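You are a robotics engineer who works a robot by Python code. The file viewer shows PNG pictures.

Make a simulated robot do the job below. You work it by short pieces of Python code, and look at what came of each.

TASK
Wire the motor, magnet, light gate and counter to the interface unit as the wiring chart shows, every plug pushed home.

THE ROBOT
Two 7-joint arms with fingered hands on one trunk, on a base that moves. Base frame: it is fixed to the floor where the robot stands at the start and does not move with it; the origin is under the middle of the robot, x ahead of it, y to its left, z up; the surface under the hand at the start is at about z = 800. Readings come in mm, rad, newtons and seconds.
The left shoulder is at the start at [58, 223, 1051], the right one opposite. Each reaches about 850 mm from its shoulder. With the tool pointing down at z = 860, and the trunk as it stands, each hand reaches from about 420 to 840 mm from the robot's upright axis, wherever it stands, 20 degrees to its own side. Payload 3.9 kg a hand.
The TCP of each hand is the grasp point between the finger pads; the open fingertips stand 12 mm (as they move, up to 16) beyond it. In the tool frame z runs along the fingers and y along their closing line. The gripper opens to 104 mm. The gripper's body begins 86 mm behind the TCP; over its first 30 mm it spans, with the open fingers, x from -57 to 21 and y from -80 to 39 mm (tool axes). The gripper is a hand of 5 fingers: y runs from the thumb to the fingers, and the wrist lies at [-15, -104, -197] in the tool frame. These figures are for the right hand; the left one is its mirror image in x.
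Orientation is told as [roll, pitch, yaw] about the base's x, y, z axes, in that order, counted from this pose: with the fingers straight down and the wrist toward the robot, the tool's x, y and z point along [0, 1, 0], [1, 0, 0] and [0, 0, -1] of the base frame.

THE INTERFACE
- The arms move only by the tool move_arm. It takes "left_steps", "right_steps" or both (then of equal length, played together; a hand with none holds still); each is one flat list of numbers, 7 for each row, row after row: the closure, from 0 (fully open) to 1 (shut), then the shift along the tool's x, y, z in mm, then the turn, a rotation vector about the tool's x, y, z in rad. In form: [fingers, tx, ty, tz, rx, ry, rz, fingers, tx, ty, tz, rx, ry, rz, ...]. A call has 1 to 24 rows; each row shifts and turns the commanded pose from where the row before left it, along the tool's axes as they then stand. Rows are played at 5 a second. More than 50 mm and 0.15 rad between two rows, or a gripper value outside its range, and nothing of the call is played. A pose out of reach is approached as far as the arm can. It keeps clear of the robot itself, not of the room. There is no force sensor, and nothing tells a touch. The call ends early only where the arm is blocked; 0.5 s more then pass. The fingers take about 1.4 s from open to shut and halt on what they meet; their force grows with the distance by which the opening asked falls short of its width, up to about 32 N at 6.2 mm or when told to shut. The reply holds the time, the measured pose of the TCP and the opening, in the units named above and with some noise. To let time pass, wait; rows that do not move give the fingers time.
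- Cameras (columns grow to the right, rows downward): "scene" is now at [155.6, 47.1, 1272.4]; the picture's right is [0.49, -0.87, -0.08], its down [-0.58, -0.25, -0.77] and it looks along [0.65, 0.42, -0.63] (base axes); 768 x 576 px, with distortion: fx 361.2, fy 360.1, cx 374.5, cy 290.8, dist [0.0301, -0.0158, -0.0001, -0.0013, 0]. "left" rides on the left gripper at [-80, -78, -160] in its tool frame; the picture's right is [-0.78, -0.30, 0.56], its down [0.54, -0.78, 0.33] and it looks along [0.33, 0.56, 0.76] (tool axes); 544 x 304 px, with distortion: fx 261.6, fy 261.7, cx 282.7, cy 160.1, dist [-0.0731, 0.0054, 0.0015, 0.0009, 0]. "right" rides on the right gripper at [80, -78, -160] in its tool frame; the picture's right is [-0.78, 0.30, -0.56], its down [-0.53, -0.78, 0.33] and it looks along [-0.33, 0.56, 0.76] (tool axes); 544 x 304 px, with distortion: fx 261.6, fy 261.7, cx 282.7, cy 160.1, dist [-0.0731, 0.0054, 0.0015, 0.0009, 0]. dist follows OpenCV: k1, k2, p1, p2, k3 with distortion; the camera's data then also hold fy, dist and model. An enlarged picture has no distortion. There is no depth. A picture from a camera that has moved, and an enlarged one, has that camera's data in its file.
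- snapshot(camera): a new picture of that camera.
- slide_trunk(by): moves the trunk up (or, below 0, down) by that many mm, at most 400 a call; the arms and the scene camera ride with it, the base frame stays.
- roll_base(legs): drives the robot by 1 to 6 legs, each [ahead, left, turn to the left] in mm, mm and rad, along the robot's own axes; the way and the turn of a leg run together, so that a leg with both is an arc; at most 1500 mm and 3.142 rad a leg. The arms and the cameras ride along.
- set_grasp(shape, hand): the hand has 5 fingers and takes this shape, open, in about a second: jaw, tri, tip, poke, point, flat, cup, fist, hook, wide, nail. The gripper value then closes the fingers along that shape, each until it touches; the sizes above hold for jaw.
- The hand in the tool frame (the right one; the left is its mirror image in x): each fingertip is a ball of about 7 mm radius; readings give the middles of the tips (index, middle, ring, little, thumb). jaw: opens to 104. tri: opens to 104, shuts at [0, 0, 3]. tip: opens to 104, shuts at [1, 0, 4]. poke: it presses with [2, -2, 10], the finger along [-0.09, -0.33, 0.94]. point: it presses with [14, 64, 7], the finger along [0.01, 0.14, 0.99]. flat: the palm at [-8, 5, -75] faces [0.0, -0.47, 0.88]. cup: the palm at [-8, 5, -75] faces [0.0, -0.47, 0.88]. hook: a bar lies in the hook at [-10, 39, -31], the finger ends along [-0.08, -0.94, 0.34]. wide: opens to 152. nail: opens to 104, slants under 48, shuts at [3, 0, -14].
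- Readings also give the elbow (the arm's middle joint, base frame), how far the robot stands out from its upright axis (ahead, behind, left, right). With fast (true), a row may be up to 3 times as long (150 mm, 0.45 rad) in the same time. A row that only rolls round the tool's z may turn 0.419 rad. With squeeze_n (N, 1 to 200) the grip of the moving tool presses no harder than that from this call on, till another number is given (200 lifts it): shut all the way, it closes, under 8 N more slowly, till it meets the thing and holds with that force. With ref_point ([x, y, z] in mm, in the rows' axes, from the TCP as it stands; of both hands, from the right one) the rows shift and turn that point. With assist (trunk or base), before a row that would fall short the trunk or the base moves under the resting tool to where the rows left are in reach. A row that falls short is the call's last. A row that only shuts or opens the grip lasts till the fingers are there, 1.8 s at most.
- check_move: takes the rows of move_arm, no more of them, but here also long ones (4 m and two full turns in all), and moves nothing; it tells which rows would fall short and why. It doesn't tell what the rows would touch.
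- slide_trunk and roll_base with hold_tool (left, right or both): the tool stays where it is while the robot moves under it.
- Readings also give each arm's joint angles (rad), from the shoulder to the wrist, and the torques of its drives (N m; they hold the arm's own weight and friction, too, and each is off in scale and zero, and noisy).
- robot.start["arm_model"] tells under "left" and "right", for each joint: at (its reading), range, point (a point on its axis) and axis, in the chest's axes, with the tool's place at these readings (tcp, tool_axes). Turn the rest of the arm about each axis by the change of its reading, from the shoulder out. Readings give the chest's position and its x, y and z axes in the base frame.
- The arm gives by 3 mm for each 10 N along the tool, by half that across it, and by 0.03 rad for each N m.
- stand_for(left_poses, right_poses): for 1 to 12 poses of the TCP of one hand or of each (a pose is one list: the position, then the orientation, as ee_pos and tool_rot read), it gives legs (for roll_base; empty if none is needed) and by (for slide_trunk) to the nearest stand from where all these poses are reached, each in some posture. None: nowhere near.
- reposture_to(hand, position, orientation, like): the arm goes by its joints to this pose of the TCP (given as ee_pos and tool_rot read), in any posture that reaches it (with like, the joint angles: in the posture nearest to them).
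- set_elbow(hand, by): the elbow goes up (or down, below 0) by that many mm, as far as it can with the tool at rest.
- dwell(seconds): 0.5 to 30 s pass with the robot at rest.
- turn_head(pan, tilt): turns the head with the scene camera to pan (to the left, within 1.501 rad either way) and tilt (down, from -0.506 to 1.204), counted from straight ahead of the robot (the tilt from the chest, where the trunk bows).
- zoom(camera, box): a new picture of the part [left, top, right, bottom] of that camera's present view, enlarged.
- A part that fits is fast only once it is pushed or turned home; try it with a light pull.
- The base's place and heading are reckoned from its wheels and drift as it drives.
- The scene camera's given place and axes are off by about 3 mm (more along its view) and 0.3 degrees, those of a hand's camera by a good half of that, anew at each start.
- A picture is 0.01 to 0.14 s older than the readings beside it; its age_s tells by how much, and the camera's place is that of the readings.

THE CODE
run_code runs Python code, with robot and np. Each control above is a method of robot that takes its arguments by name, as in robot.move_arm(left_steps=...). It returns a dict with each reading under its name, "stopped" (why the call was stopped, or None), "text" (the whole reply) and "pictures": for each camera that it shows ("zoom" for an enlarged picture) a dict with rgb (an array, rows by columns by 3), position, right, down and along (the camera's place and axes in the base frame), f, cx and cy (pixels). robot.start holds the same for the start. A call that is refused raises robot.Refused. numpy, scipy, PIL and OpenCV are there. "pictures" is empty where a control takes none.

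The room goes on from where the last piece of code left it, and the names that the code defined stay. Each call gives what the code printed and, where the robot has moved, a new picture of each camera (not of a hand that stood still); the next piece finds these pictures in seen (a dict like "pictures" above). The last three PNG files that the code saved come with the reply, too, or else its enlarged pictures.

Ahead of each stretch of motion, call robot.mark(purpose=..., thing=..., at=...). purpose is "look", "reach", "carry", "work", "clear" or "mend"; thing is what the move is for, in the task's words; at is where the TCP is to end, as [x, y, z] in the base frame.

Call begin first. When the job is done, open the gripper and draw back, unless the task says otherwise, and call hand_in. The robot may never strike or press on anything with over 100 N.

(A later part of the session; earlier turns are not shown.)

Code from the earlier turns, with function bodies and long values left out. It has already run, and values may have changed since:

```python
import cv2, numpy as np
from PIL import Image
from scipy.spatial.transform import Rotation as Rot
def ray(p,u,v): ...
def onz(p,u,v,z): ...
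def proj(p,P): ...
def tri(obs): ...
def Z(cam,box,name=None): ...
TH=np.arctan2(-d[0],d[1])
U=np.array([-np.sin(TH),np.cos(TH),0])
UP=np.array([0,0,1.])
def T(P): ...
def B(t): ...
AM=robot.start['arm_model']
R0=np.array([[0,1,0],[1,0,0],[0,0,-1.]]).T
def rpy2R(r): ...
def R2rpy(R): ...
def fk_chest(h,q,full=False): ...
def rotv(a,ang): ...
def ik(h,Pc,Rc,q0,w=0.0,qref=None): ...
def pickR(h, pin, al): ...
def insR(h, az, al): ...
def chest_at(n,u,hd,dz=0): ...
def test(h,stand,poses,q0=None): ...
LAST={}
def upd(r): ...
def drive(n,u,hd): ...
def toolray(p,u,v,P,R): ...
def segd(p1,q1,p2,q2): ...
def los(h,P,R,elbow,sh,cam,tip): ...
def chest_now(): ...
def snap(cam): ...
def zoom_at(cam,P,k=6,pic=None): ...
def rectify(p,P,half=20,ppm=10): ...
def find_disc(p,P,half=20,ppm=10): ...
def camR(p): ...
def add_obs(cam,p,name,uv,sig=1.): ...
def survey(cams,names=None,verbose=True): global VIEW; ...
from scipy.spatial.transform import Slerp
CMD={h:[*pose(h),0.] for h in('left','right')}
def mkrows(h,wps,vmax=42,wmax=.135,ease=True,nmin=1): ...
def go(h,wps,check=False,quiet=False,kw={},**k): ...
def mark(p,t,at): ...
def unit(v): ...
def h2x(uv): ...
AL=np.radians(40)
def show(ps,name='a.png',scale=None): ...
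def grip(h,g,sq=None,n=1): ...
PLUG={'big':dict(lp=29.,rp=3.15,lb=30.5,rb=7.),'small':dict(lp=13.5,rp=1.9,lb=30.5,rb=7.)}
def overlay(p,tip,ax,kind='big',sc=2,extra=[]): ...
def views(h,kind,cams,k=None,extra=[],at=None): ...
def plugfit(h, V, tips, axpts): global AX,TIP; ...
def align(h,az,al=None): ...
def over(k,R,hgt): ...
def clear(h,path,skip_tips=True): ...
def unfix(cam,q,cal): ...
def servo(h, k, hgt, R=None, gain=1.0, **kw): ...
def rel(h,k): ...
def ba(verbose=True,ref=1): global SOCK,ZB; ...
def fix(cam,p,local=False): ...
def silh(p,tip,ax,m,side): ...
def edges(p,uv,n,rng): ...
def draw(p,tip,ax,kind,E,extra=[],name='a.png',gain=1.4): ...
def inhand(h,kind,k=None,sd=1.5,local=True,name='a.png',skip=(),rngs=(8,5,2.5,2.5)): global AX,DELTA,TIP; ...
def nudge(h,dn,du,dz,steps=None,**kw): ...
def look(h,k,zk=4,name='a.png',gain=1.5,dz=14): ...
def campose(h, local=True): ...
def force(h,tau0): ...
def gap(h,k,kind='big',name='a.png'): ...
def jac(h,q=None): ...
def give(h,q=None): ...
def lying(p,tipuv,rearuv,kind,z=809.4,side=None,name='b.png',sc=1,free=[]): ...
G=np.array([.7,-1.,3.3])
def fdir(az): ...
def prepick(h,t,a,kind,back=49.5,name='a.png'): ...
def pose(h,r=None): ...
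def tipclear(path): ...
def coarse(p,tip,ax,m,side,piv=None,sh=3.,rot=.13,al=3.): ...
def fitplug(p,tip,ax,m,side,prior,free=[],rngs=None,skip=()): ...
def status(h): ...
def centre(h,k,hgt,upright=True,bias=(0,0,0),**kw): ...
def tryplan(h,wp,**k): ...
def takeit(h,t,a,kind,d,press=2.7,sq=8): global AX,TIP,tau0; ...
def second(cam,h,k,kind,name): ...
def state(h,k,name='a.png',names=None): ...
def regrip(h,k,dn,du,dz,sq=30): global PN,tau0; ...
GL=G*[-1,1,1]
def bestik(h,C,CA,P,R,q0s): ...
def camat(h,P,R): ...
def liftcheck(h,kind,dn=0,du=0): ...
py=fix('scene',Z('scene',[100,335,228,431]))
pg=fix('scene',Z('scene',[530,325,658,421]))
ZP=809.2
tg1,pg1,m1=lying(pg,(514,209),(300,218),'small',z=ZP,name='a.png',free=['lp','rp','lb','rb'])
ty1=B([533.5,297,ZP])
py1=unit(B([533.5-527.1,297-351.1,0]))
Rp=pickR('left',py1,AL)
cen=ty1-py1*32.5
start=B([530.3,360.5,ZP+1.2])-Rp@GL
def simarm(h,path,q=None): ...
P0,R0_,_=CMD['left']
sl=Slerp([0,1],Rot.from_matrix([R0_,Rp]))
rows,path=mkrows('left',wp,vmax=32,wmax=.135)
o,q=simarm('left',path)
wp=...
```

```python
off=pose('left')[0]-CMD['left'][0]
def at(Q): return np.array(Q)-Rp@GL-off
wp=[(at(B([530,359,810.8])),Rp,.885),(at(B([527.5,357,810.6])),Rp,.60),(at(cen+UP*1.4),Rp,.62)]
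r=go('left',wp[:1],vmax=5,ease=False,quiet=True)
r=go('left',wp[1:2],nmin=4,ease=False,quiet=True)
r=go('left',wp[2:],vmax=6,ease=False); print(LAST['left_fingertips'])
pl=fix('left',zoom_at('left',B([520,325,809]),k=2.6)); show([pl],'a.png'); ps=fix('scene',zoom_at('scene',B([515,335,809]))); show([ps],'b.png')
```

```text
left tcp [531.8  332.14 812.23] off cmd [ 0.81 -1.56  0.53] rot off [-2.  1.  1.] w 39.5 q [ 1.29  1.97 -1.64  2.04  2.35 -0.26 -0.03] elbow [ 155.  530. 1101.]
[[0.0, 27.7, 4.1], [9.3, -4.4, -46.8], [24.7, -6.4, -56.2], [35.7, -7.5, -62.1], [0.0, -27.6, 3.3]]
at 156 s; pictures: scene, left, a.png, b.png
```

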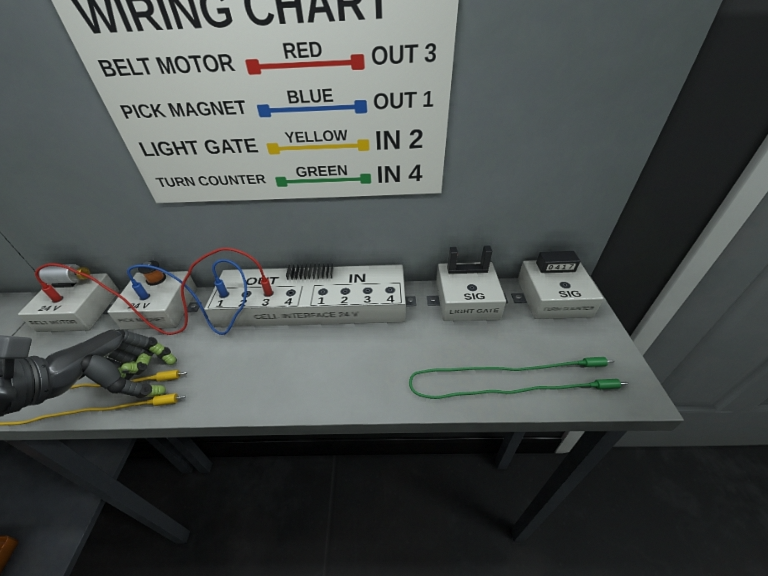

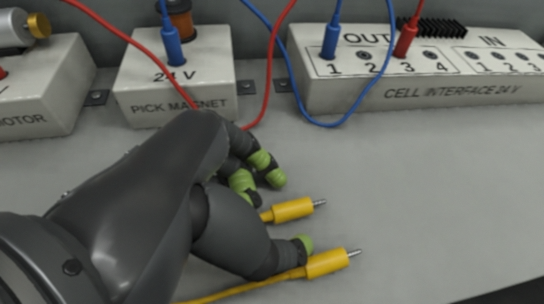

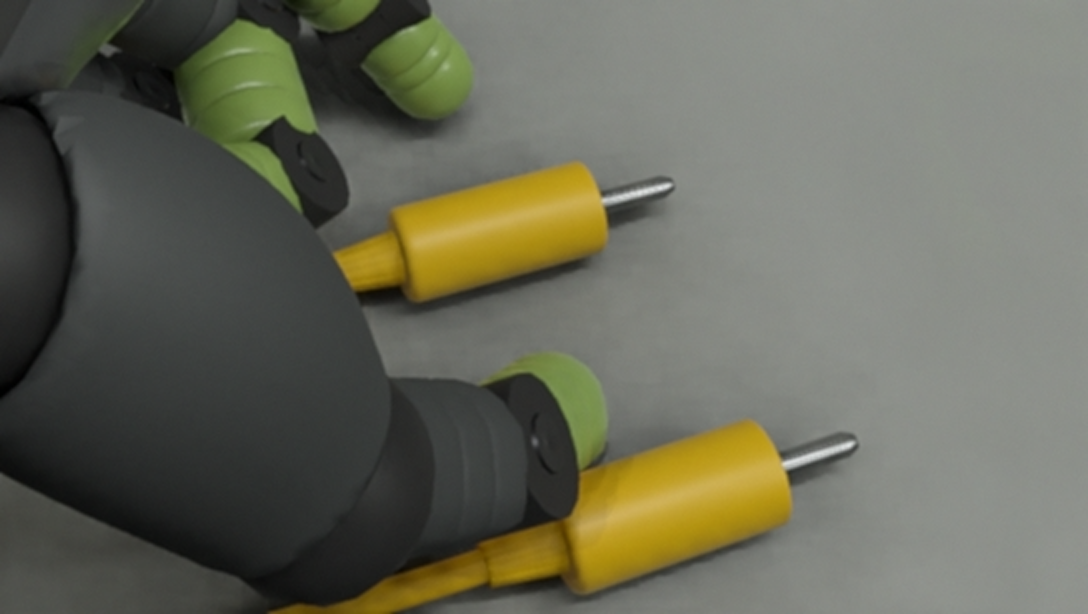

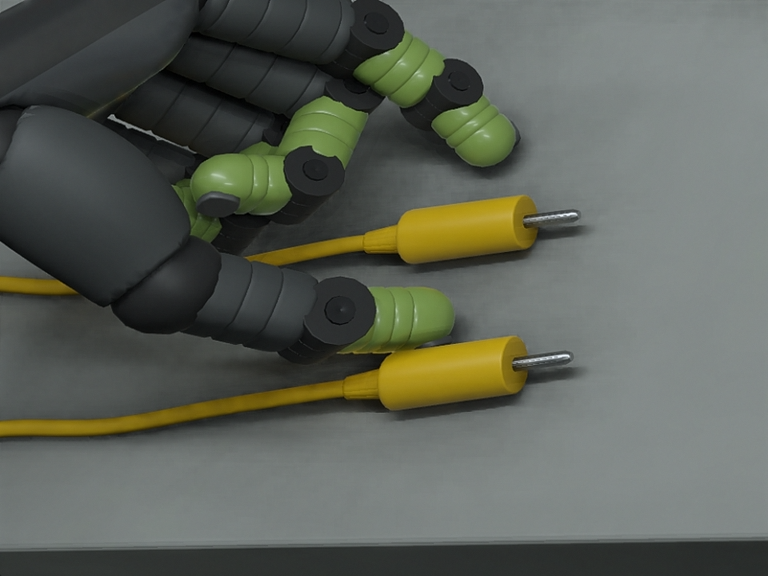

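```python
ty1,py1,d=prepick('left',ty1,py1,'small',back=32.5)
d=T(d); tau0=np.array(LAST['left_joint torques'])
P0,R1,_=CMD['left']
r=go('left',[(P0+B([d[0]*.8,d[1]*.8,-.5]),R1,.78),(P0+B([d[0]*.8,d[1]*.8,d[2]-1.5]),R1,.82)],nmin=3,ease=False,quiet=True)
P,R=pose('left'); print('pinch',T(P+R@GL),'F',force('left',tau0))
r=grip('left',1.,8); status('left'); print(LAST['left_fingertips'])
P,R=pose('left'); TIP=R.T@(ty1-P); AX=R.T@py1
inhand('left','small',sd=2,name='b.png')
```

```text
plug tip [534.8  300.19 808.62] dir [ 0.13 -0.99  0.  ] {0: (15, -0.11), 1: (10, 0.17), 2: (4, 0.04), 3: (5, -0.13), 4: (7, 0.34), 5: (4, 0.43)}
grasp point - pinch [-0.46  3.04 -1.61]
pinch [531.58 332.86 807.84] F [-0.56  0.48 -0.7 ]
left tcp [532.12 335.82 810.22] off cmd [ 1.5  -0.31  1.63] rot off [-1. -2.  2.] w 17.0 q [ 1.32  1.97 -1.67  2.03  2.37 -0.26 -0.05] elbow [ 156.  527. 1099.]
[[-0.9, 9.7, 1.6], [8.4, -4.2, -55.7], [24.9, -8.1, -63.5], [36.7, -7.1, -68.2], [-2.5, -13.0, 2.0]]
TIP [-25.76  -2.05  24.42] slant 40.0 side -0.2 tip to pinch 33.0 axis off pinch [ 1.21 -0.29  1.44] {0: (16, 0.07), 1: (10, 0.02), 2: (4, -0.19), 3: (5, -0.07), 4: (7, 0.11), 5: (4, 0.08)}
at 158 s; pictures: scene, left, a.png, b.png
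```

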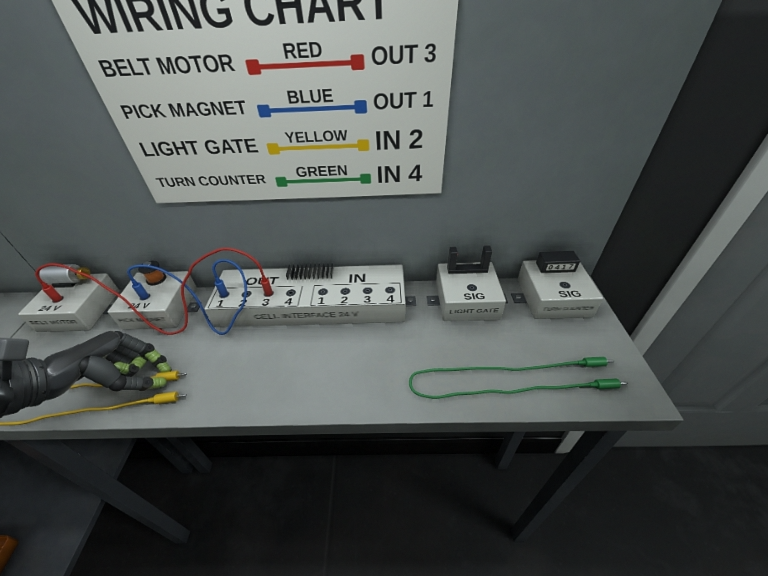

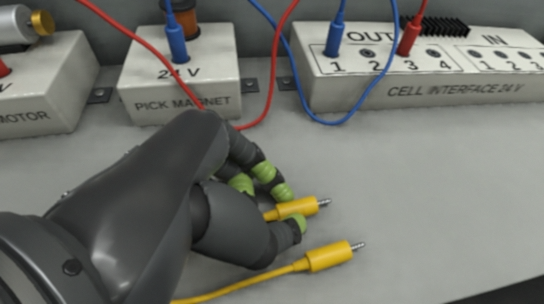

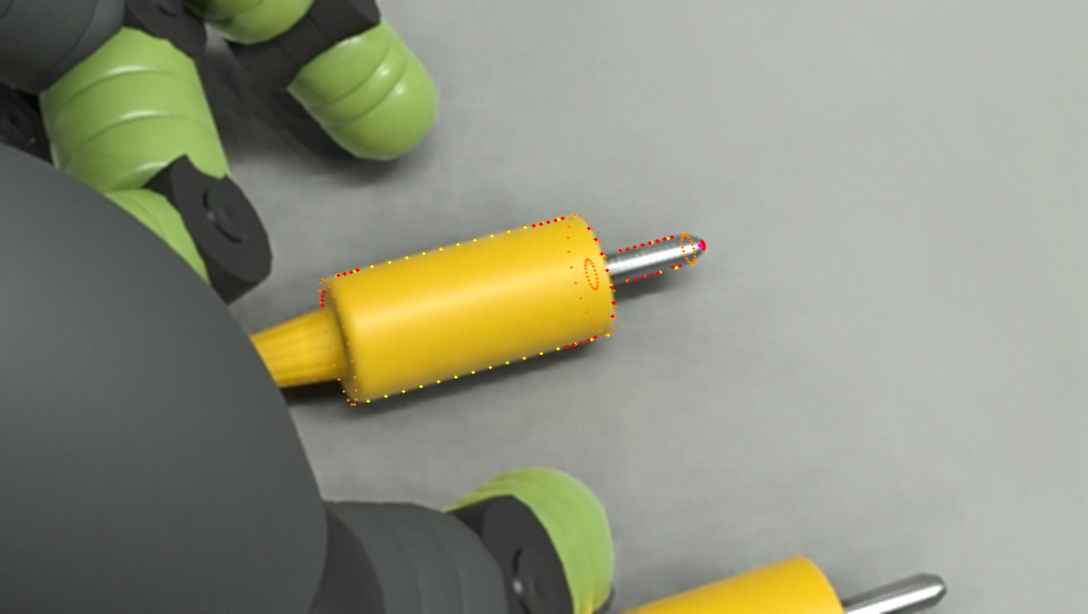

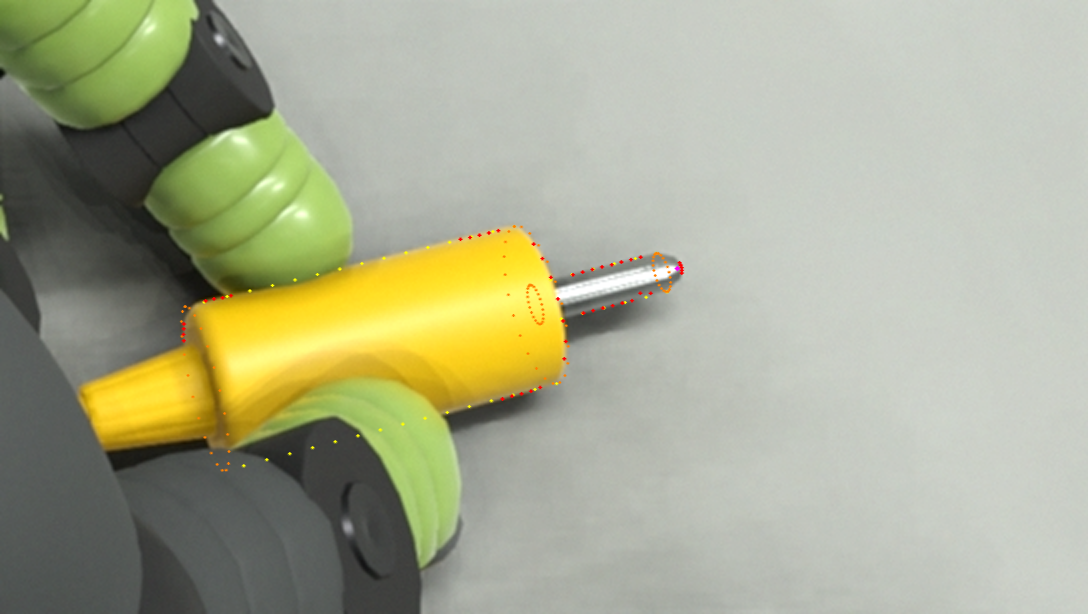

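```python
Ri=align('left',-.15); Pt=over('GATE',Ri,12)
mark('carry','yellow lead, first plug to the light gate',Pt)
P0,R1,_=CMD['left']; sl=Slerp([0,1],Rot.from_matrix([R1,Ri]))
r=go('left',[(P0+UP*3,R1,1.),(P0+UP*10,R1,1.)],vmax=3.5,ease=False,quiet=True); print(LAST['left_fingertips'])
wp=[(P0+B([4,-12,32]),R1,1.),(B([552,220,860]),R1,1.),(B([552,60,878]),sl(.2).as_matrix(),1.),(B([560,-110,895]),sl(.65).as_matrix(),1.),(B([610,-165,908]),sl(.92).as_matrix(),1.),(Pt+UP*7,Ri,1.),(Pt,Ri,1.)]
ok=tryplan('left',wp,vmax=36,wmax=.135); path=mkrows('left',wp,vmax=36,wmax=.135)[1]; print(tipclear(path[2:-3]))
o,q=simarm('left',path); print(*o[::3],o[-1],q,sep='\n')
```

```text
[[-1.1, 11.9, 3.1], [7.7, -3.4, -55.9], [24.6, -5.4, -61.9], [35.7, -6.5, -68.3], [-1.2, -13.1, 2.0]]
23 rows (36.1, 0, 0, (445, 740, -402, 640, 0, 802.4)) 
(42.2, 17, (628, 733, -215, -113, 0, 848.6))
(array([ 153.,  525., 1115.]), 0.45, 0)
(array([ 266.,  465., 1227.]), 0.26, 0)
(array([ 355.,  339., 1290.]), 0.0, 0)
(array([ 385.,  325., 1271.]), 0.0, 38)
(array([ 402.,  316., 1257.]), 0.0, 129)
(array([ 413.,  310., 1247.]), 0.0, 198)
(array([ 416.,  309., 1243.]), 0.0, 230)
(array([ 434.,  305., 1220.]), 0.0, 247)
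(array([ 438.,  304., 1213.]), 0.0, 245)
[-0.76  2.57  0.56  1.84  2.86  0.43 -1.72]
at 159 s; pictures: scene, left
```

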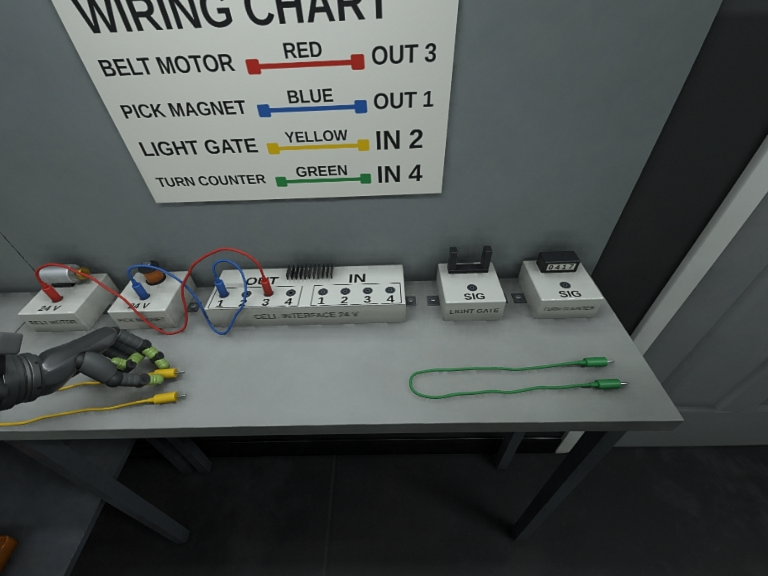

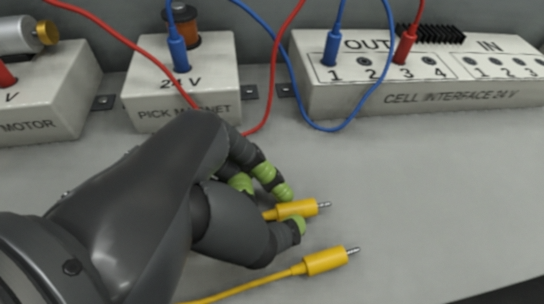

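```python
r=go('left',wp,vmax=36,wmax=.135); print(LAST['left_fingertips'])
survey(['left','right','scene'],['IN4','GATE','CNT','IN3'],verbose=False); ba()
inhand('left','small','GATE',sd=2); second('scene','left','GATE','small','b.png'); second('right','left','GATE','small','c.png')
```

```text
left tcp [ 662.81 -163.49  896.48] off cmd [0.82 0.39 0.92] rot off [-2.  2. -1.] w 0.0 q [ 1.81  0.5  -1.71  1.73  0.79 -0.67 -0.09] elbow [ 492.  260. 1073.]
[[-2.1, 4.3, 4.4], [9.2, -2.1, -58.7], [24.9, -4.8, -66.3], [37.3, -5.8, -70.6], [0.9, -4.6, 2.9]]
scene [ 0.42 -1.2  -6.23 -2.46 -3.05  1.98] sd [0.37 1.03 0.43 1.69 0.59 0.49]
right [ 1.35 -0.65 -2.02 -0.52 -0.65  0.25] sd [0.23 0.2  0.34 0.67 0.52 0.56]
left [0.93 0.8  2.52 0.37 0.71 1.57] sd [0.27 0.31 0.34 0.77 0.73 0.53]
row [665.53   9.29 847.98] [0.25 0.59 0.24] u [ 560.58  405.62  265.62  226.64  187.61  148.63   92.63   53.63   14.73  -24.29 -164.41 -319.35]
(36, 'left') 5 off [ 0.07  0.03  0.18 -0.36  0.07 -0.59] maxres 0.03
(37, 'left') 6 off [ 0.14  0.69 -1.49  0.02  0.06  0.1 ] maxres 0.04
(38, 'left') 2 off [-1.26 -0.07  0.17  0.2  -1.58  0.12] maxres 0.02
(38, 'right') 4 off [-0.73 -0.09  0.1   0.33 -1.08  0.69] maxres 0.06
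(38, 'scene') 4 off [ 0.05  0.04 -0.03 -0.1   0.17  0.02] maxres 0.02
TIP [-493.18  470.83 1320.01] slant 69.5 side 18.5 tip to pinch 1482.3 axis off pinch [0. 0. 0.] {}
tip-socket (local) [  612.39  -578.72 -1173.64] lean [ 23.61 -22.23] delta [ 1.14 -2.26  2.7 ]
at 165 s; pictures: scene, left, a.png, b.png, c.png
```

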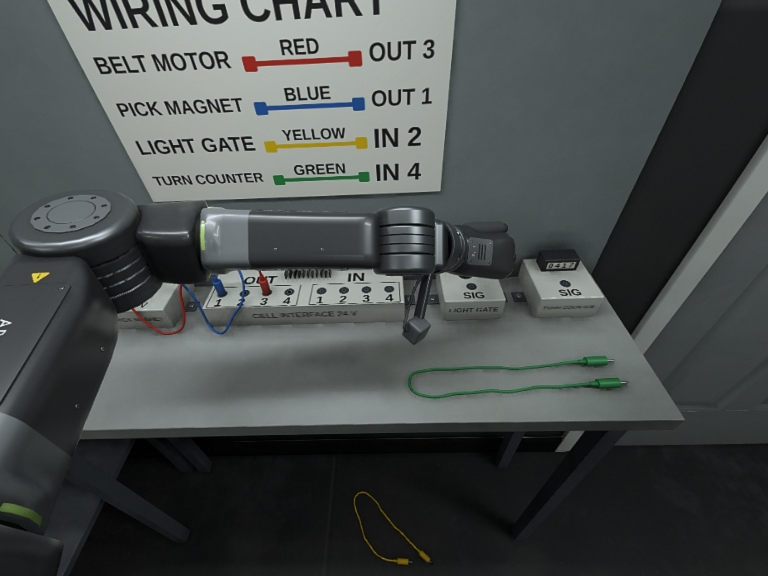

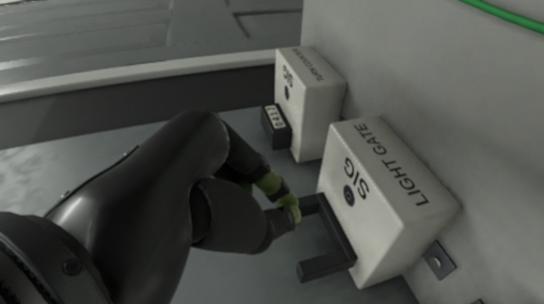

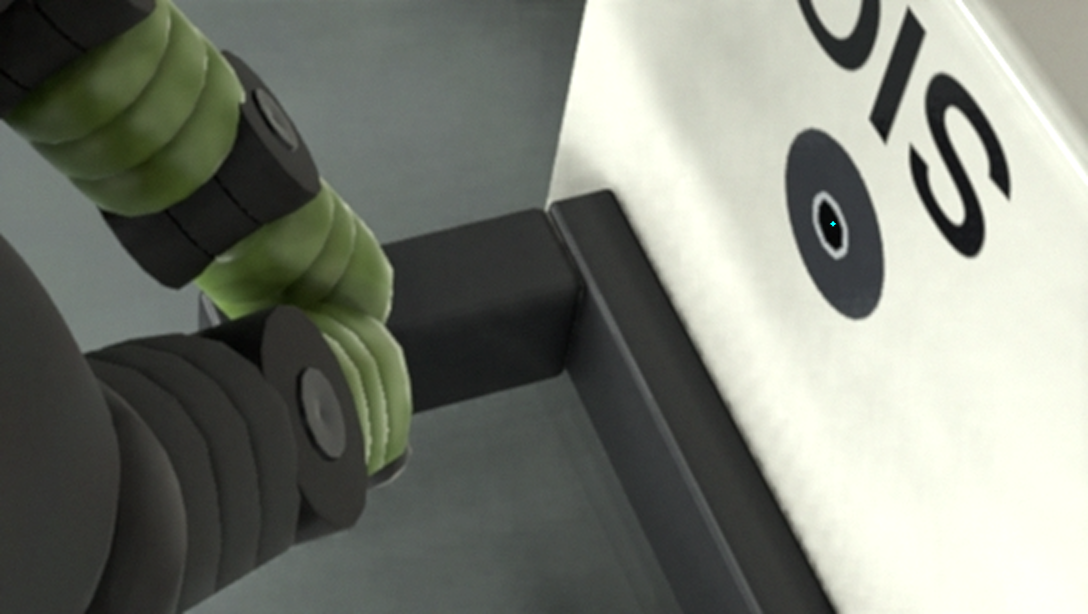

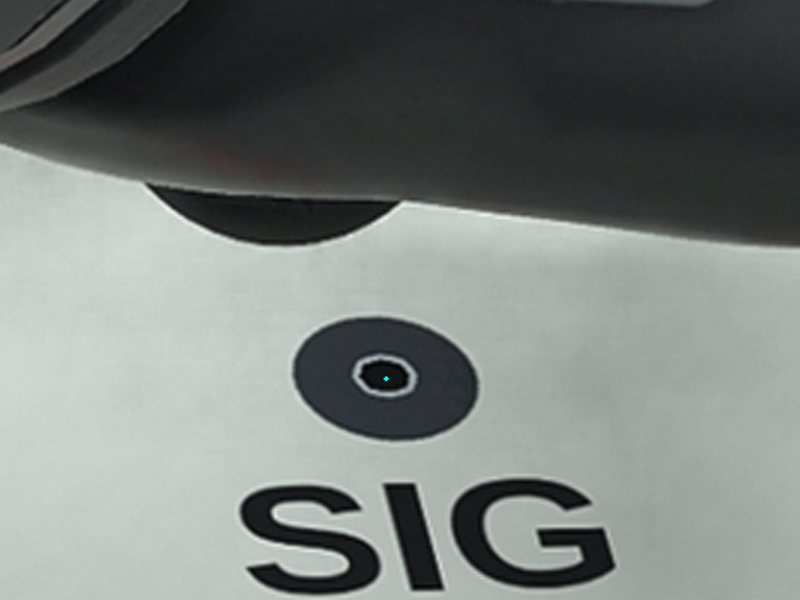

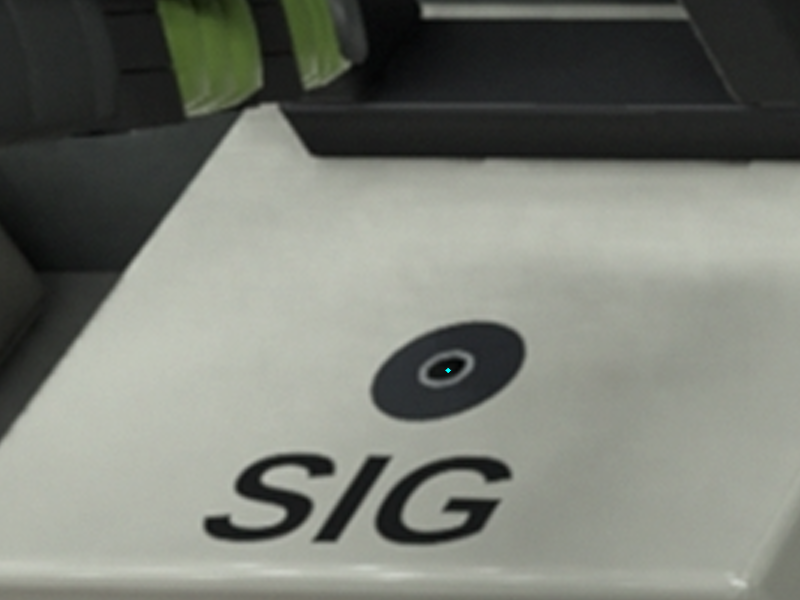

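```python
pf=fix('scene',Z('scene',[330,480,458,576])); show([pf],'a.png')
sc=fix('scene',snap('scene'))
for nm,uv in [('loop',(360,493)),('pA',(402,562)),('pB',(425,555))]: print(nm,T(onz(sc,*uv,5)))
for h in ('left','right'):
    q=np.array([0,0,0,.035,0,0,0.]); best=0
    def neg(q): 
        P,R,pts,ax=fk_chest(h,q,True); return -np.linalg.norm(P-pts[1])
    from scipy.optimize import minimize
    o=minimize(neg,[.1,.1,0,.3,0,.1,0],bounds=AM[h]['range']); print(h,-o.fun,o.x)
print(LAST['chest position'],LAST['trunk travel left (down, up)'])
for z in (10,30,60,100,150):
    for al_ in (0,.48):
        R=rotv(U,al_)@rotv(UP,TH)@R0
        try:
            o=robot.stand_for(right_poses=[[*map(float,B([300,-100,z])),*map(float,R2rpy(R))]]); print(z,al_,{k:v for k,v in o.items() if k not in('pictures',)} if z==10 else o['text'])
        except Exception as e: print(z,al_,'ERR',e)
```

```text
loop [610.02  90.15   5.  ]
pA [431.45 -34.37   5.  ]
pB [ 447.   -100.62    5.  ]
left 855.1152718864629 [ 0.1   0.1   0.    0.13 -0.19  0.11 -0.33]
right 854.8945362333246 [ 0.1   0.1  -0.    0.13 -0.19  0.11 -0.33]
[69.5, 27.6, 1059.1] [-178.0, 214.0]
10 0 {'stopped': None, 'text': 'legs: None\nby: None', 'legs': None, 'by': None}
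10 0.48 {'stopped': None, 'text': 'legs: None\nby: None', 'legs': None, 'by': None}
30 0 legs: None
by: None
30 0.48 legs: None
by: None
60 0 legs: None
by: None
60 0.48 legs: None
by: None
100 0 legs: None
by: None
100 0.48 legs: None
by: None
150 0 legs: [[0.0, 150.0, 0.0]]
by: -100.0
150 0.48 legs: [[75.0, 225.0, 0.0]]
by: -100.0
at 165 s; pictures: scene, a.png
```

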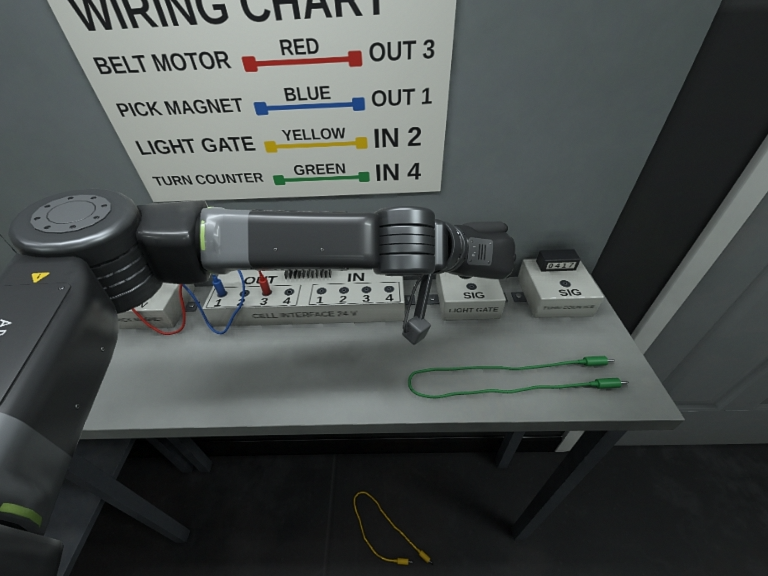

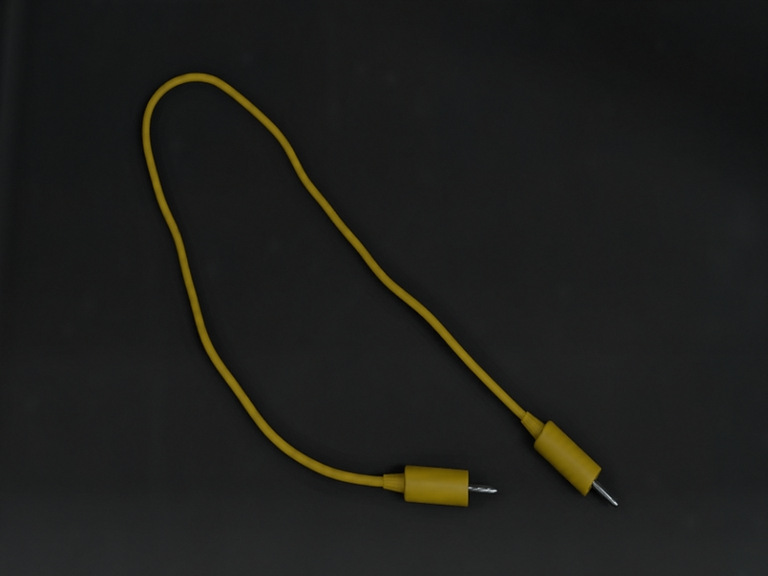

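```python
def sf(h,P,R):
    o=robot.stand_for(**{h+'_poses':[[*map(float,P),*map(float,R2rpy(R))]]}); return o['legs'],o['by']
for yaw in (0,1.57,-1.57):
  for al_ in (0,.48):
    R=rotv(UP,TH+yaw)@rotv([0,1,0],al_)@R0
    print(yaw,al_,[(z,sf('left',B([300,200,z]),R)[1]) for z in (140,120,100,80,50,20)])
P,R=pose('left')
for z in (120,60,20):
    Pt_=B([330,260,z]); Rt_=rotv(UP,TH-.27)@rotv([0,1,0],.3)@R0
    print(z,robot.check_move(left_steps=[1.,*map(float,R.T@(Pt_-P)),*map(float,Rot.from_matrix(R.T@Rt_).as_rotvec())])['text'].split('\n')[0])
```

```text
0 0 [(140, -100.0), (120, None), (100, None), (80, None), (50, None), (20, None)]
0 0.48 [(140, -100.0), (120, -100.0), (100, None), (80, None), (50, None), (20, None)]
1.57 0 [(140, -100.0), (120, None), (100, None), (80, None), (50, None), (20, None)]
1.57 0.48 [(140, -100.0), (120, -100.0), (100, None), (80, None), (50, None), (20, None)]
-1.57 0 [(140, None), (120, None), (100, None), (80, None), (50, None), (20, None)]
-1.57 0.48 [(140, -100.0), (120, -100.0), (100, None), (80, None), (50, None), (20, None)]
120 left hand would fall short: row 1 (row 1: joint 7 at its end (1 is at the shoulder); short by 121.0 mm and 0.227 rad; the last pose is in reach with the trunk moved by -150.0 mm; with assist the robot looks for a place from which the rows are in reach)
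60 left hand would fall short: row 1 (row 1: the arm is stretched; short by 198.0 mm and 0.349 rad; the last pose is in reach with the trunk moved by -150.0 mm; with assist the robot looks for a place from which the rows are in reach)
20 left hand would fall short: row 1 (row 1: the arm is stretched; short by 247.0 mm and 0.419 rad; no clear posture reaches the last pose from here; with assist the robot looks for a place from which the rows are in reach)
at 165 s; pictures: scene
```

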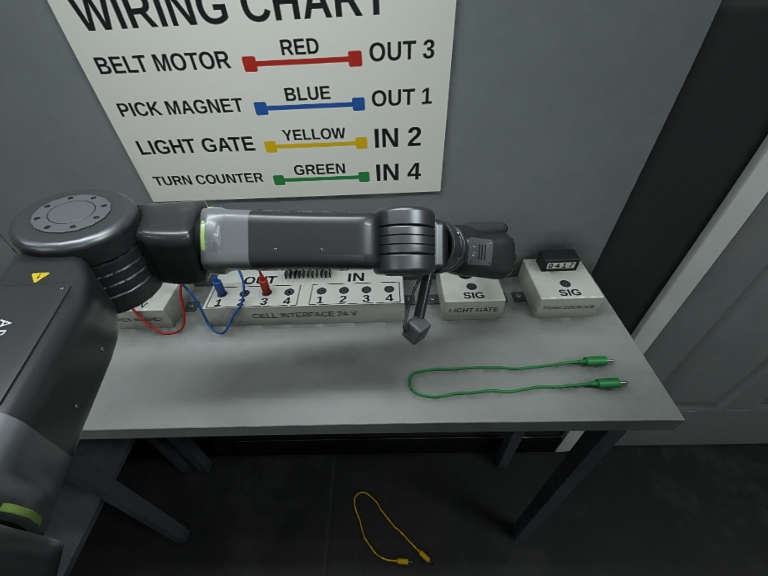

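```python
import re
hd=LAST['robot x, y, heading'][2]; Rb=rotv(UP,hd); O=np.array([*LAST['robot x, y, heading'][:2],0])
def probe(loc,Rl,h='left'):
    Pt_=O+Rb@np.array(loc,float); Rt_=Rb@Rl
    P,R=PP[h]
    t=robot.check_move(**{h+'_steps':[1.,*map(float,R.T@(Pt_-P)),*map(float,Rot.from_matrix(R.T@Rt_).as_rotvec())]})['text'].split('\n')[0]
    m=re.search(r'trunk moved by (-?[\d.]+)',t); return (float(m.group(1)) if m and 'base' not in t else None),t
PP={h:pose(h) for h in('left','right')}
Rl=rotv([0,1,0],.48)@R0
for x in (0,100,200,300,400):
    row=[]
    for y in (300,360):
        lo,hi=0,160
        if probe([x,y,hi],Rl)[0] is None: row.append(None); continue
        while hi-lo>5:
            m=(lo+hi)/2
            if probe([x,y,m],Rl)[0] is None: lo=m
            else: hi=m
        row.append((hi,probe([x,y,hi],Rl)[0]))
    print(x,row)
```

```text
0 [(35.0, -150.0), (45.0, -150.0)]
100 [(20.0, -150.0), (30.0, -150.0)]
200 [(20.0, -150.0), (30.0, -150.0)]
300 [(40.0, -150.0), (50.0, -150.0)]
400 [(75.0, -150.0), (85.0, -150.0)]
at 165 s; pictures: scene
```

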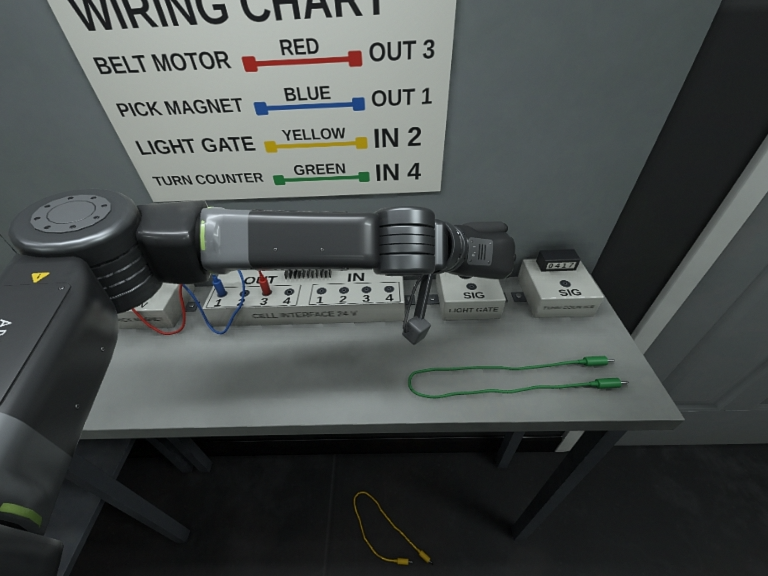

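```python
pg=fix('scene',Z('scene',[530,325,658,421]),True)
tg1,pg1=lying(pg,(*proj(pg,tg1),),(*proj(pg,tg1-pg1*53),),'small',z=808.6,name='b.png')
ZP=808.6
cen=tg1-pg1*32.5; Rp=pickR('left',pg1,AL); tgt=cen-Rp@GL
P0,R0_,_=CMD['left']; sl=Slerp([0,1],Rot.from_matrix([R0_,Rp]))
wp=[(B([615,-200,900]),sl(.25).as_matrix(),.8),(B([555,-290,880]),sl(.8).as_matrix(),.77),(tgt+UP*38,Rp,.77),(tgt+UP*8,Rp,.77)]
if tryplan('left',wp,vmax=32,wmax=.135):
    mark('reach','green lead, first plug',tgt)
    r=go('left',wp,vmax=32,wmax=.135)
    def prepick(h,t,a,kind,back=49.5,name='a.png'):
        P,R=campose(h,False); p=fix(h,zoom_at(h,t-a*(32 if kind=='big' else 24),k=3.4))
        t2,a2,m,info,E=fitplug(p,t,a,PLUG[kind],R[:,1],lambda t,a:[(t[2]-ZP)/.3,a[2]*300])
        g=P+R@(G*[1 if h=='right' else -1,1,1])
        print('plug tip',T(t2),'dir',T(a2),info); d=t2-a2*back-g; print('grasp point - pinch',T(d)); draw(p,t2,a2,kind,E,name=name,gain=1.1); return t2,a2,d
    tg1,pg1,d=prepick('left',tg1,pg1,'small',back=32.5)
```

```text
tip [ 535.48 -353.18  808.6 ] dir [ 0.03 -1.    0.  ] {0: (14, 0.07), 1: (10, -0.07), 2: (4, 0.04), 3: (5, 0.04), 4: (7, -0.11), 5: (4, -0.08)} 
19 rows (37.8, 0, 0, (628, 733, -215, -113, 0, 848.6)) 
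left tcp [ 537.3  -320.53  821.79] off cmd [ 1.72 -2.52  3.11] rot off [-0.  3.  3.] w 23.6 q [ 1.14 -0.02 -1.18  1.58  0.22 -1.34  1.87] elbow [432. 109. 879.]
plug tip [ 536.17 -354.37  808.26] dir [ 0.03 -1.    0.  ] {0: (12, 0.27), 1: (10, 0.13), 2: (4, 0.15), 3: (5, -0.17), 4: (7, 0.34), 5: (4, 0.21)}
grasp point - pinch [ -1.2    1.32 -11.53]
at 170 s; pictures: scene, left, b.png, a.png
```

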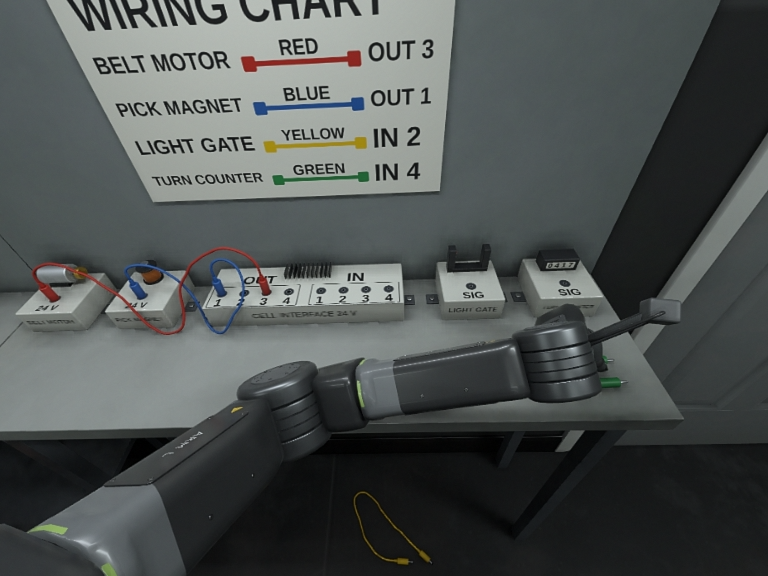

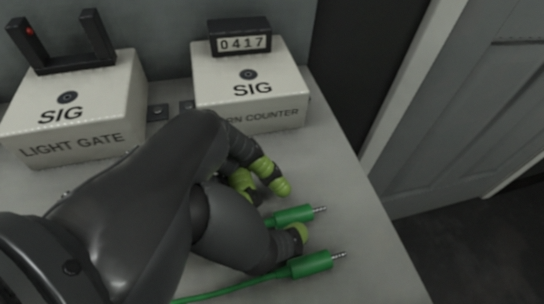

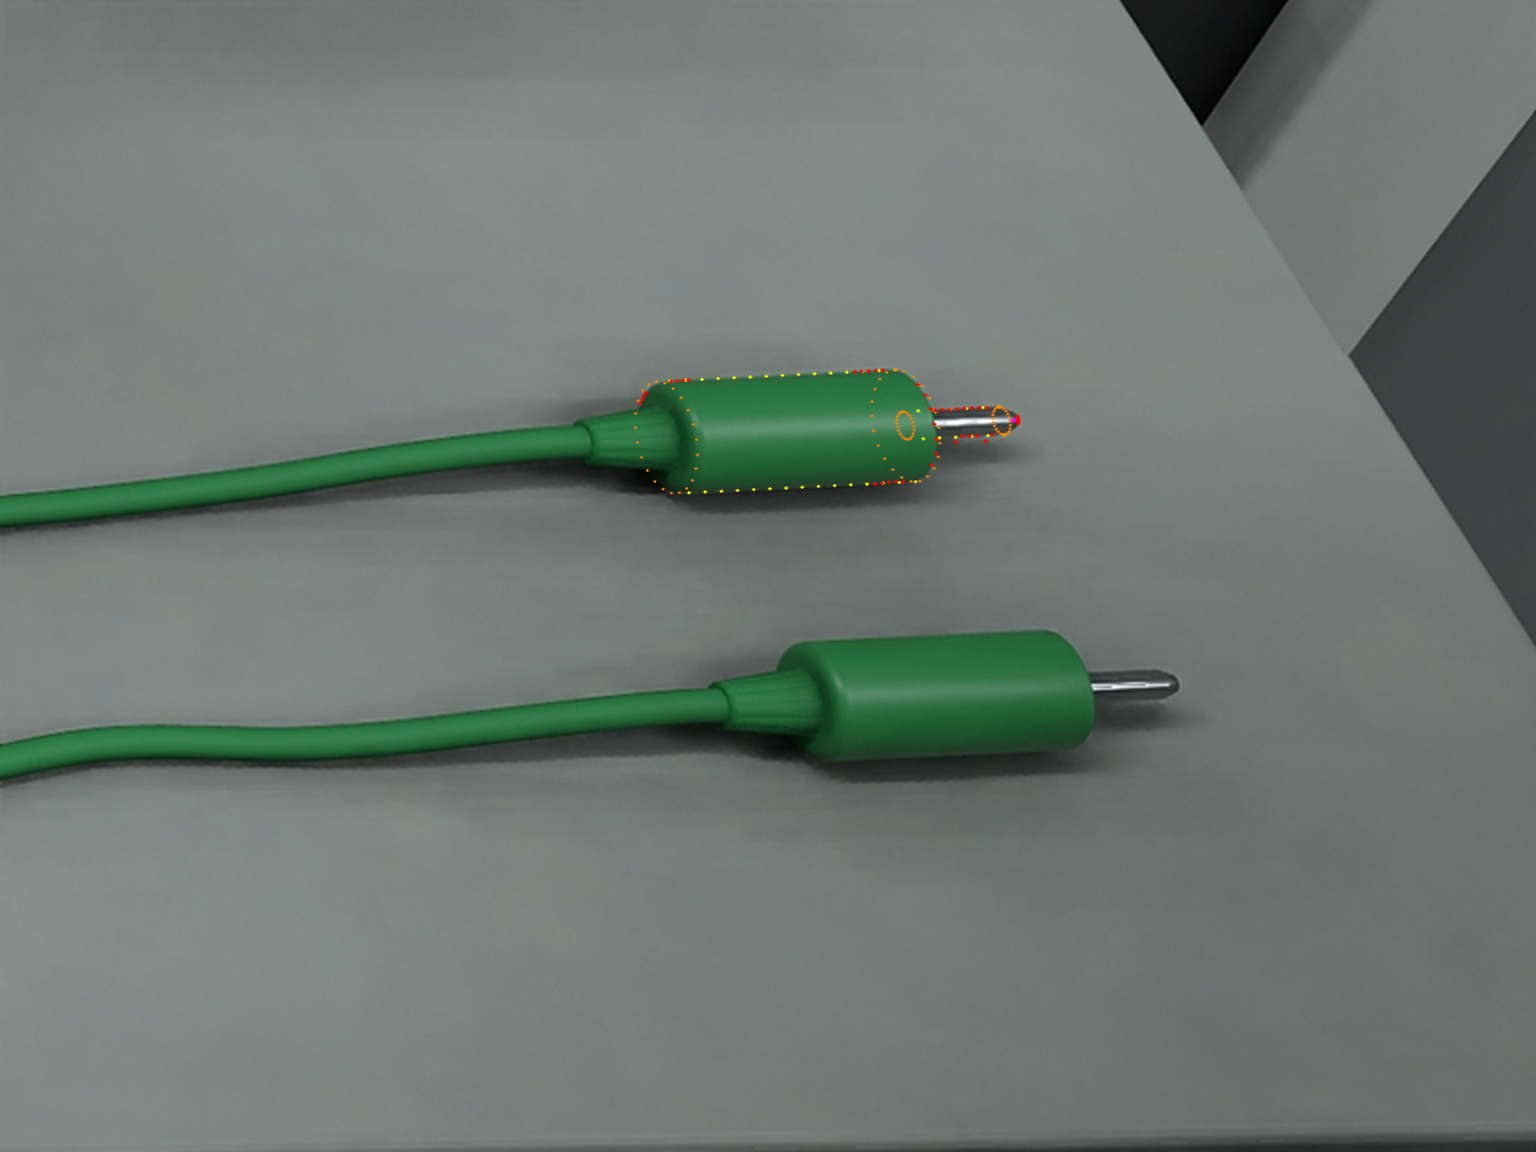

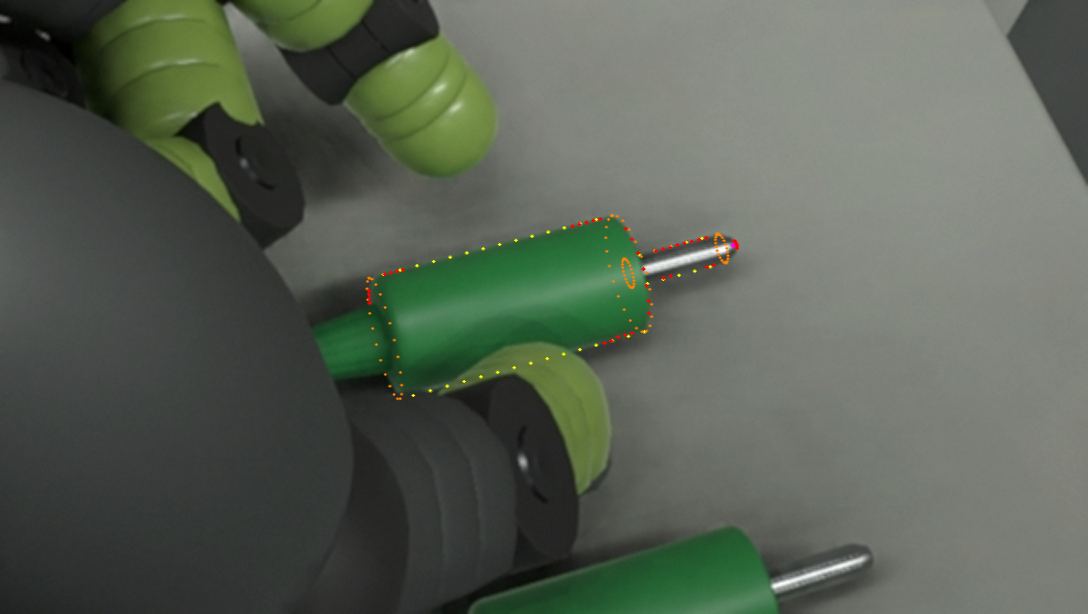

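```python
r=upd(robot.set_elbow(hand='left',by=90)); status('left')
survey(['left','scene'],['GATE','CNT'],verbose=False); ba(False)
tg1,pg1,d=prepick('left',tg1,pg1,'small',back=32.5)
takeit('left',tg1,pg1,'small',d,press=1.8)
```

```text
left tcp [ 538.12 -319.42  823.24] off cmd [ 2.55 -1.41  4.57] rot off [ 0. -0.  5.] w 23.6 q [ 1.45  0.05 -1.53  1.58  0.44 -1.23  2.21] elbow [475. 117. 963.]
(39, 'left') 2 off [ 0.29  0.42 -0.32 -0.72 -0.01  0.15] maxres 0.03
(39, 'scene') 2 off [ 0.08 -0.02  0.02  0.04  0.12  0.03] maxres 0.07
plug tip [ 537.13 -353.39  808.67] dir [ 0.03 -1.    0.  ] {0: (11, 0.25), 1: (10, 0.12), 2: (4, 0.07), 3: (5, -0.41), 4: (7, 0.18), 5: (4, -0.16)}
grasp point - pinch [ -1.12   1.2  -12.56]
pinch [ 534.81 -320.99  810.97] F [-0.49 -0.7  -4.76]
left tcp [ 535.87 -319.48  811.73] off cmd [ 1.29 -2.55  7.42] rot off [-1. -4.  3.] w 10.6 q [ 1.43  0.05 -1.54  1.57  0.41 -1.21  2.21] elbow [472. 121. 955.]
[[-1.5, 12.4, 5.4], [8.9, -2.5, -46.6], [25.3, -6.7, -55.4], [36.0, -7.7, -61.2], [-1.3, -14.5, 2.3]]
TIP [-24.07  -1.37  24.67] slant 39.9 side -0.5 tip to pinch 30.7 axis off pinch [ 0.91 -0.07  1.09] {0: (10, -0.15), 1: (10, -0.0), 2: (4, -0.2), 3: (5, -0.03), 4: (7, 0.02), 5: (4, 0.08)}
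at 172 s; pictures: scene, left, a.png, b.png
```

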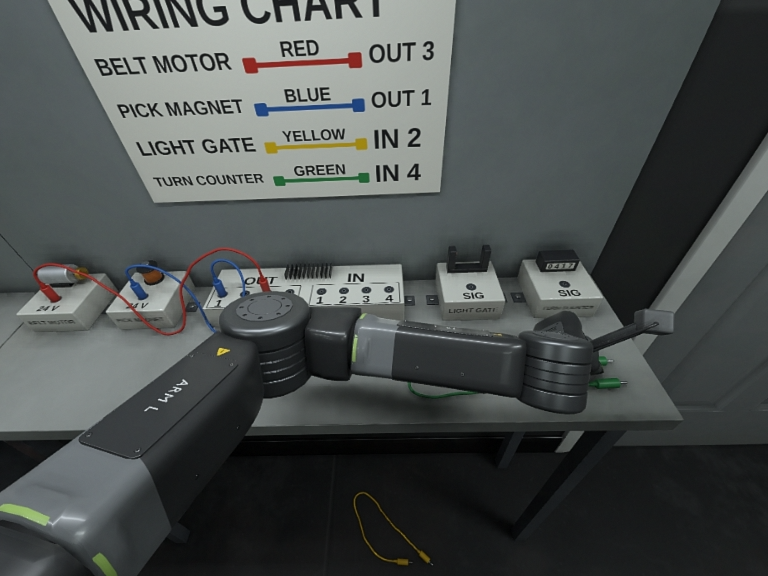

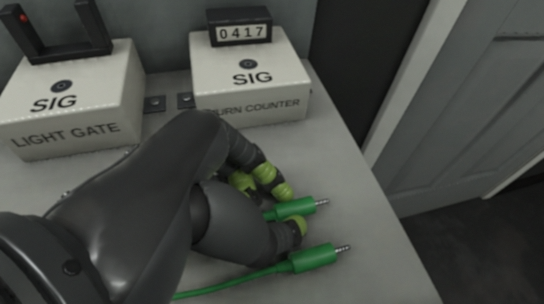

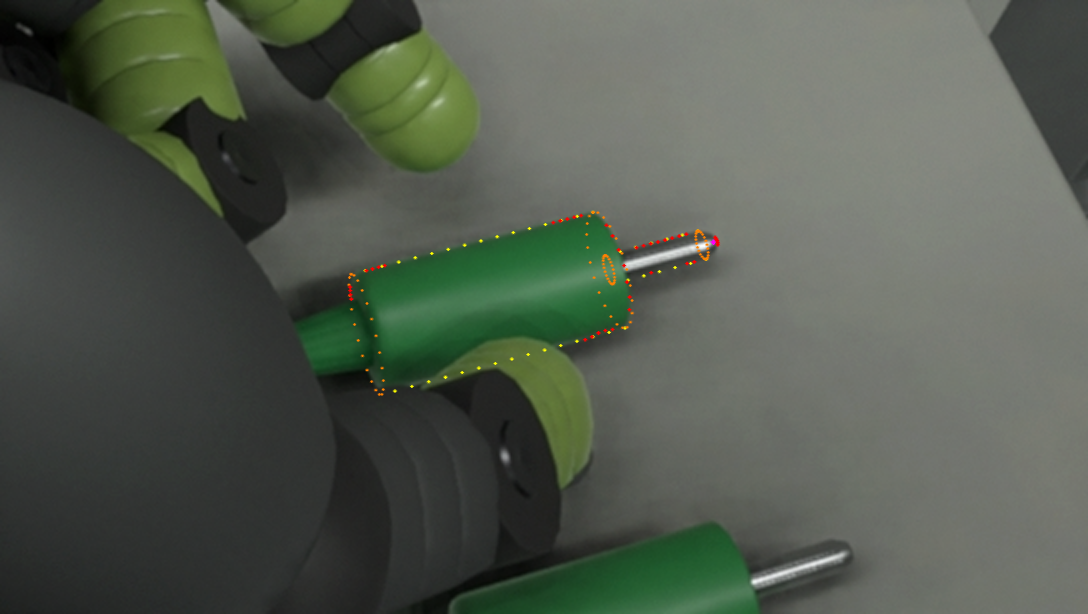

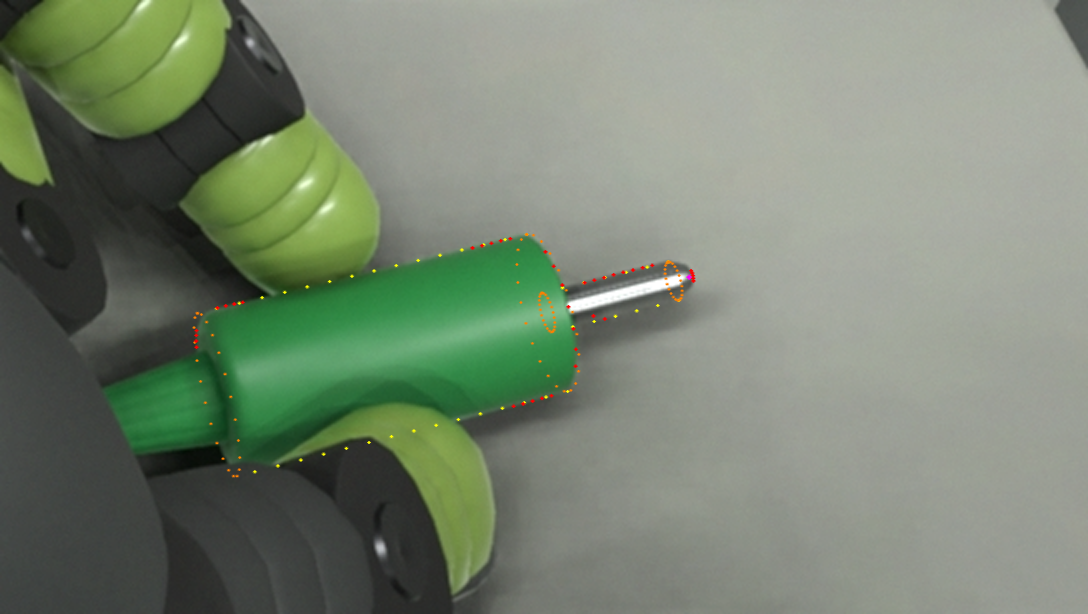

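```python
Ri=align('left',.05); Pt=over('IN4',Ri,12)
mark('carry','green lead, first plug to IN 4',Pt)
P0,R1,_=CMD['left']; sl=Slerp([0,1],Rot.from_matrix([R1,Ri]))
r=go('left',[(P0+UP*4,R1,1.),(P0+UP*12,R1,1.)],vmax=3,ease=False,quiet=True); print(LAST['left_fingertips'])
wp=[(P0+B([8,5,40]),R1,1.),(B([572,-260,872]),sl(.15).as_matrix(),1.),(B([595,-170,892]),sl(.5).as_matrix(),1.)]
wp2=[(B([630,-70,905]),sl(.87).as_matrix(),1.),(Pt+UP*7,Ri,1.),(Pt,Ri,1.)]
if tryplan('left',wp+wp2,vmax=26,wmax=.125):
    r=go('left',wp,vmax=24,wmax=.12); print(LAST['left_fingertips'])
    if 18<LAST['left_fingertips'][0][1]-LAST['left_fingertips'][4][1]: inhand('left','small',sd=2)
```

```text
[[-1.1, 10.8, 4.8], [9.5, -2.7, -55.0], [24.8, -5.9, -62.4], [36.5, -6.1, -68.3], [-0.9, -13.1, 3.0]]
20 rows (36.4, 0, 0, (445, 740, -402, 640, 0, 802.4)) 
left tcp [ 596.63 -172.06  893.89] off cmd [ 1.63 -2.06  1.89] rot off [-3.  1.  2.] w 9.4 q [ 1.85  0.44 -1.73  1.89  0.66 -1.06  1.29] elbow [ 496.  240. 1088.]
[[-0.8, 10.6, 4.5], [9.5, -2.7, -55.0], [24.8, -5.9, -62.4], [36.5, -6.1, -68.3], [-2.6, -13.8, 3.0]]
TIP [-25.04  -0.01  24.69] slant 37.1 side 2.7 tip to pinch 31.3 axis off pinch [1.6  0.13 2.11] {0: (15, 0.35), 1: (10, 0.24), 2: (4, 0.13), 3: (5, -0.1), 4: (7, -0.0), 5: (4, -0.18)}
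at 176 s; pictures: scene, left, a.png
```

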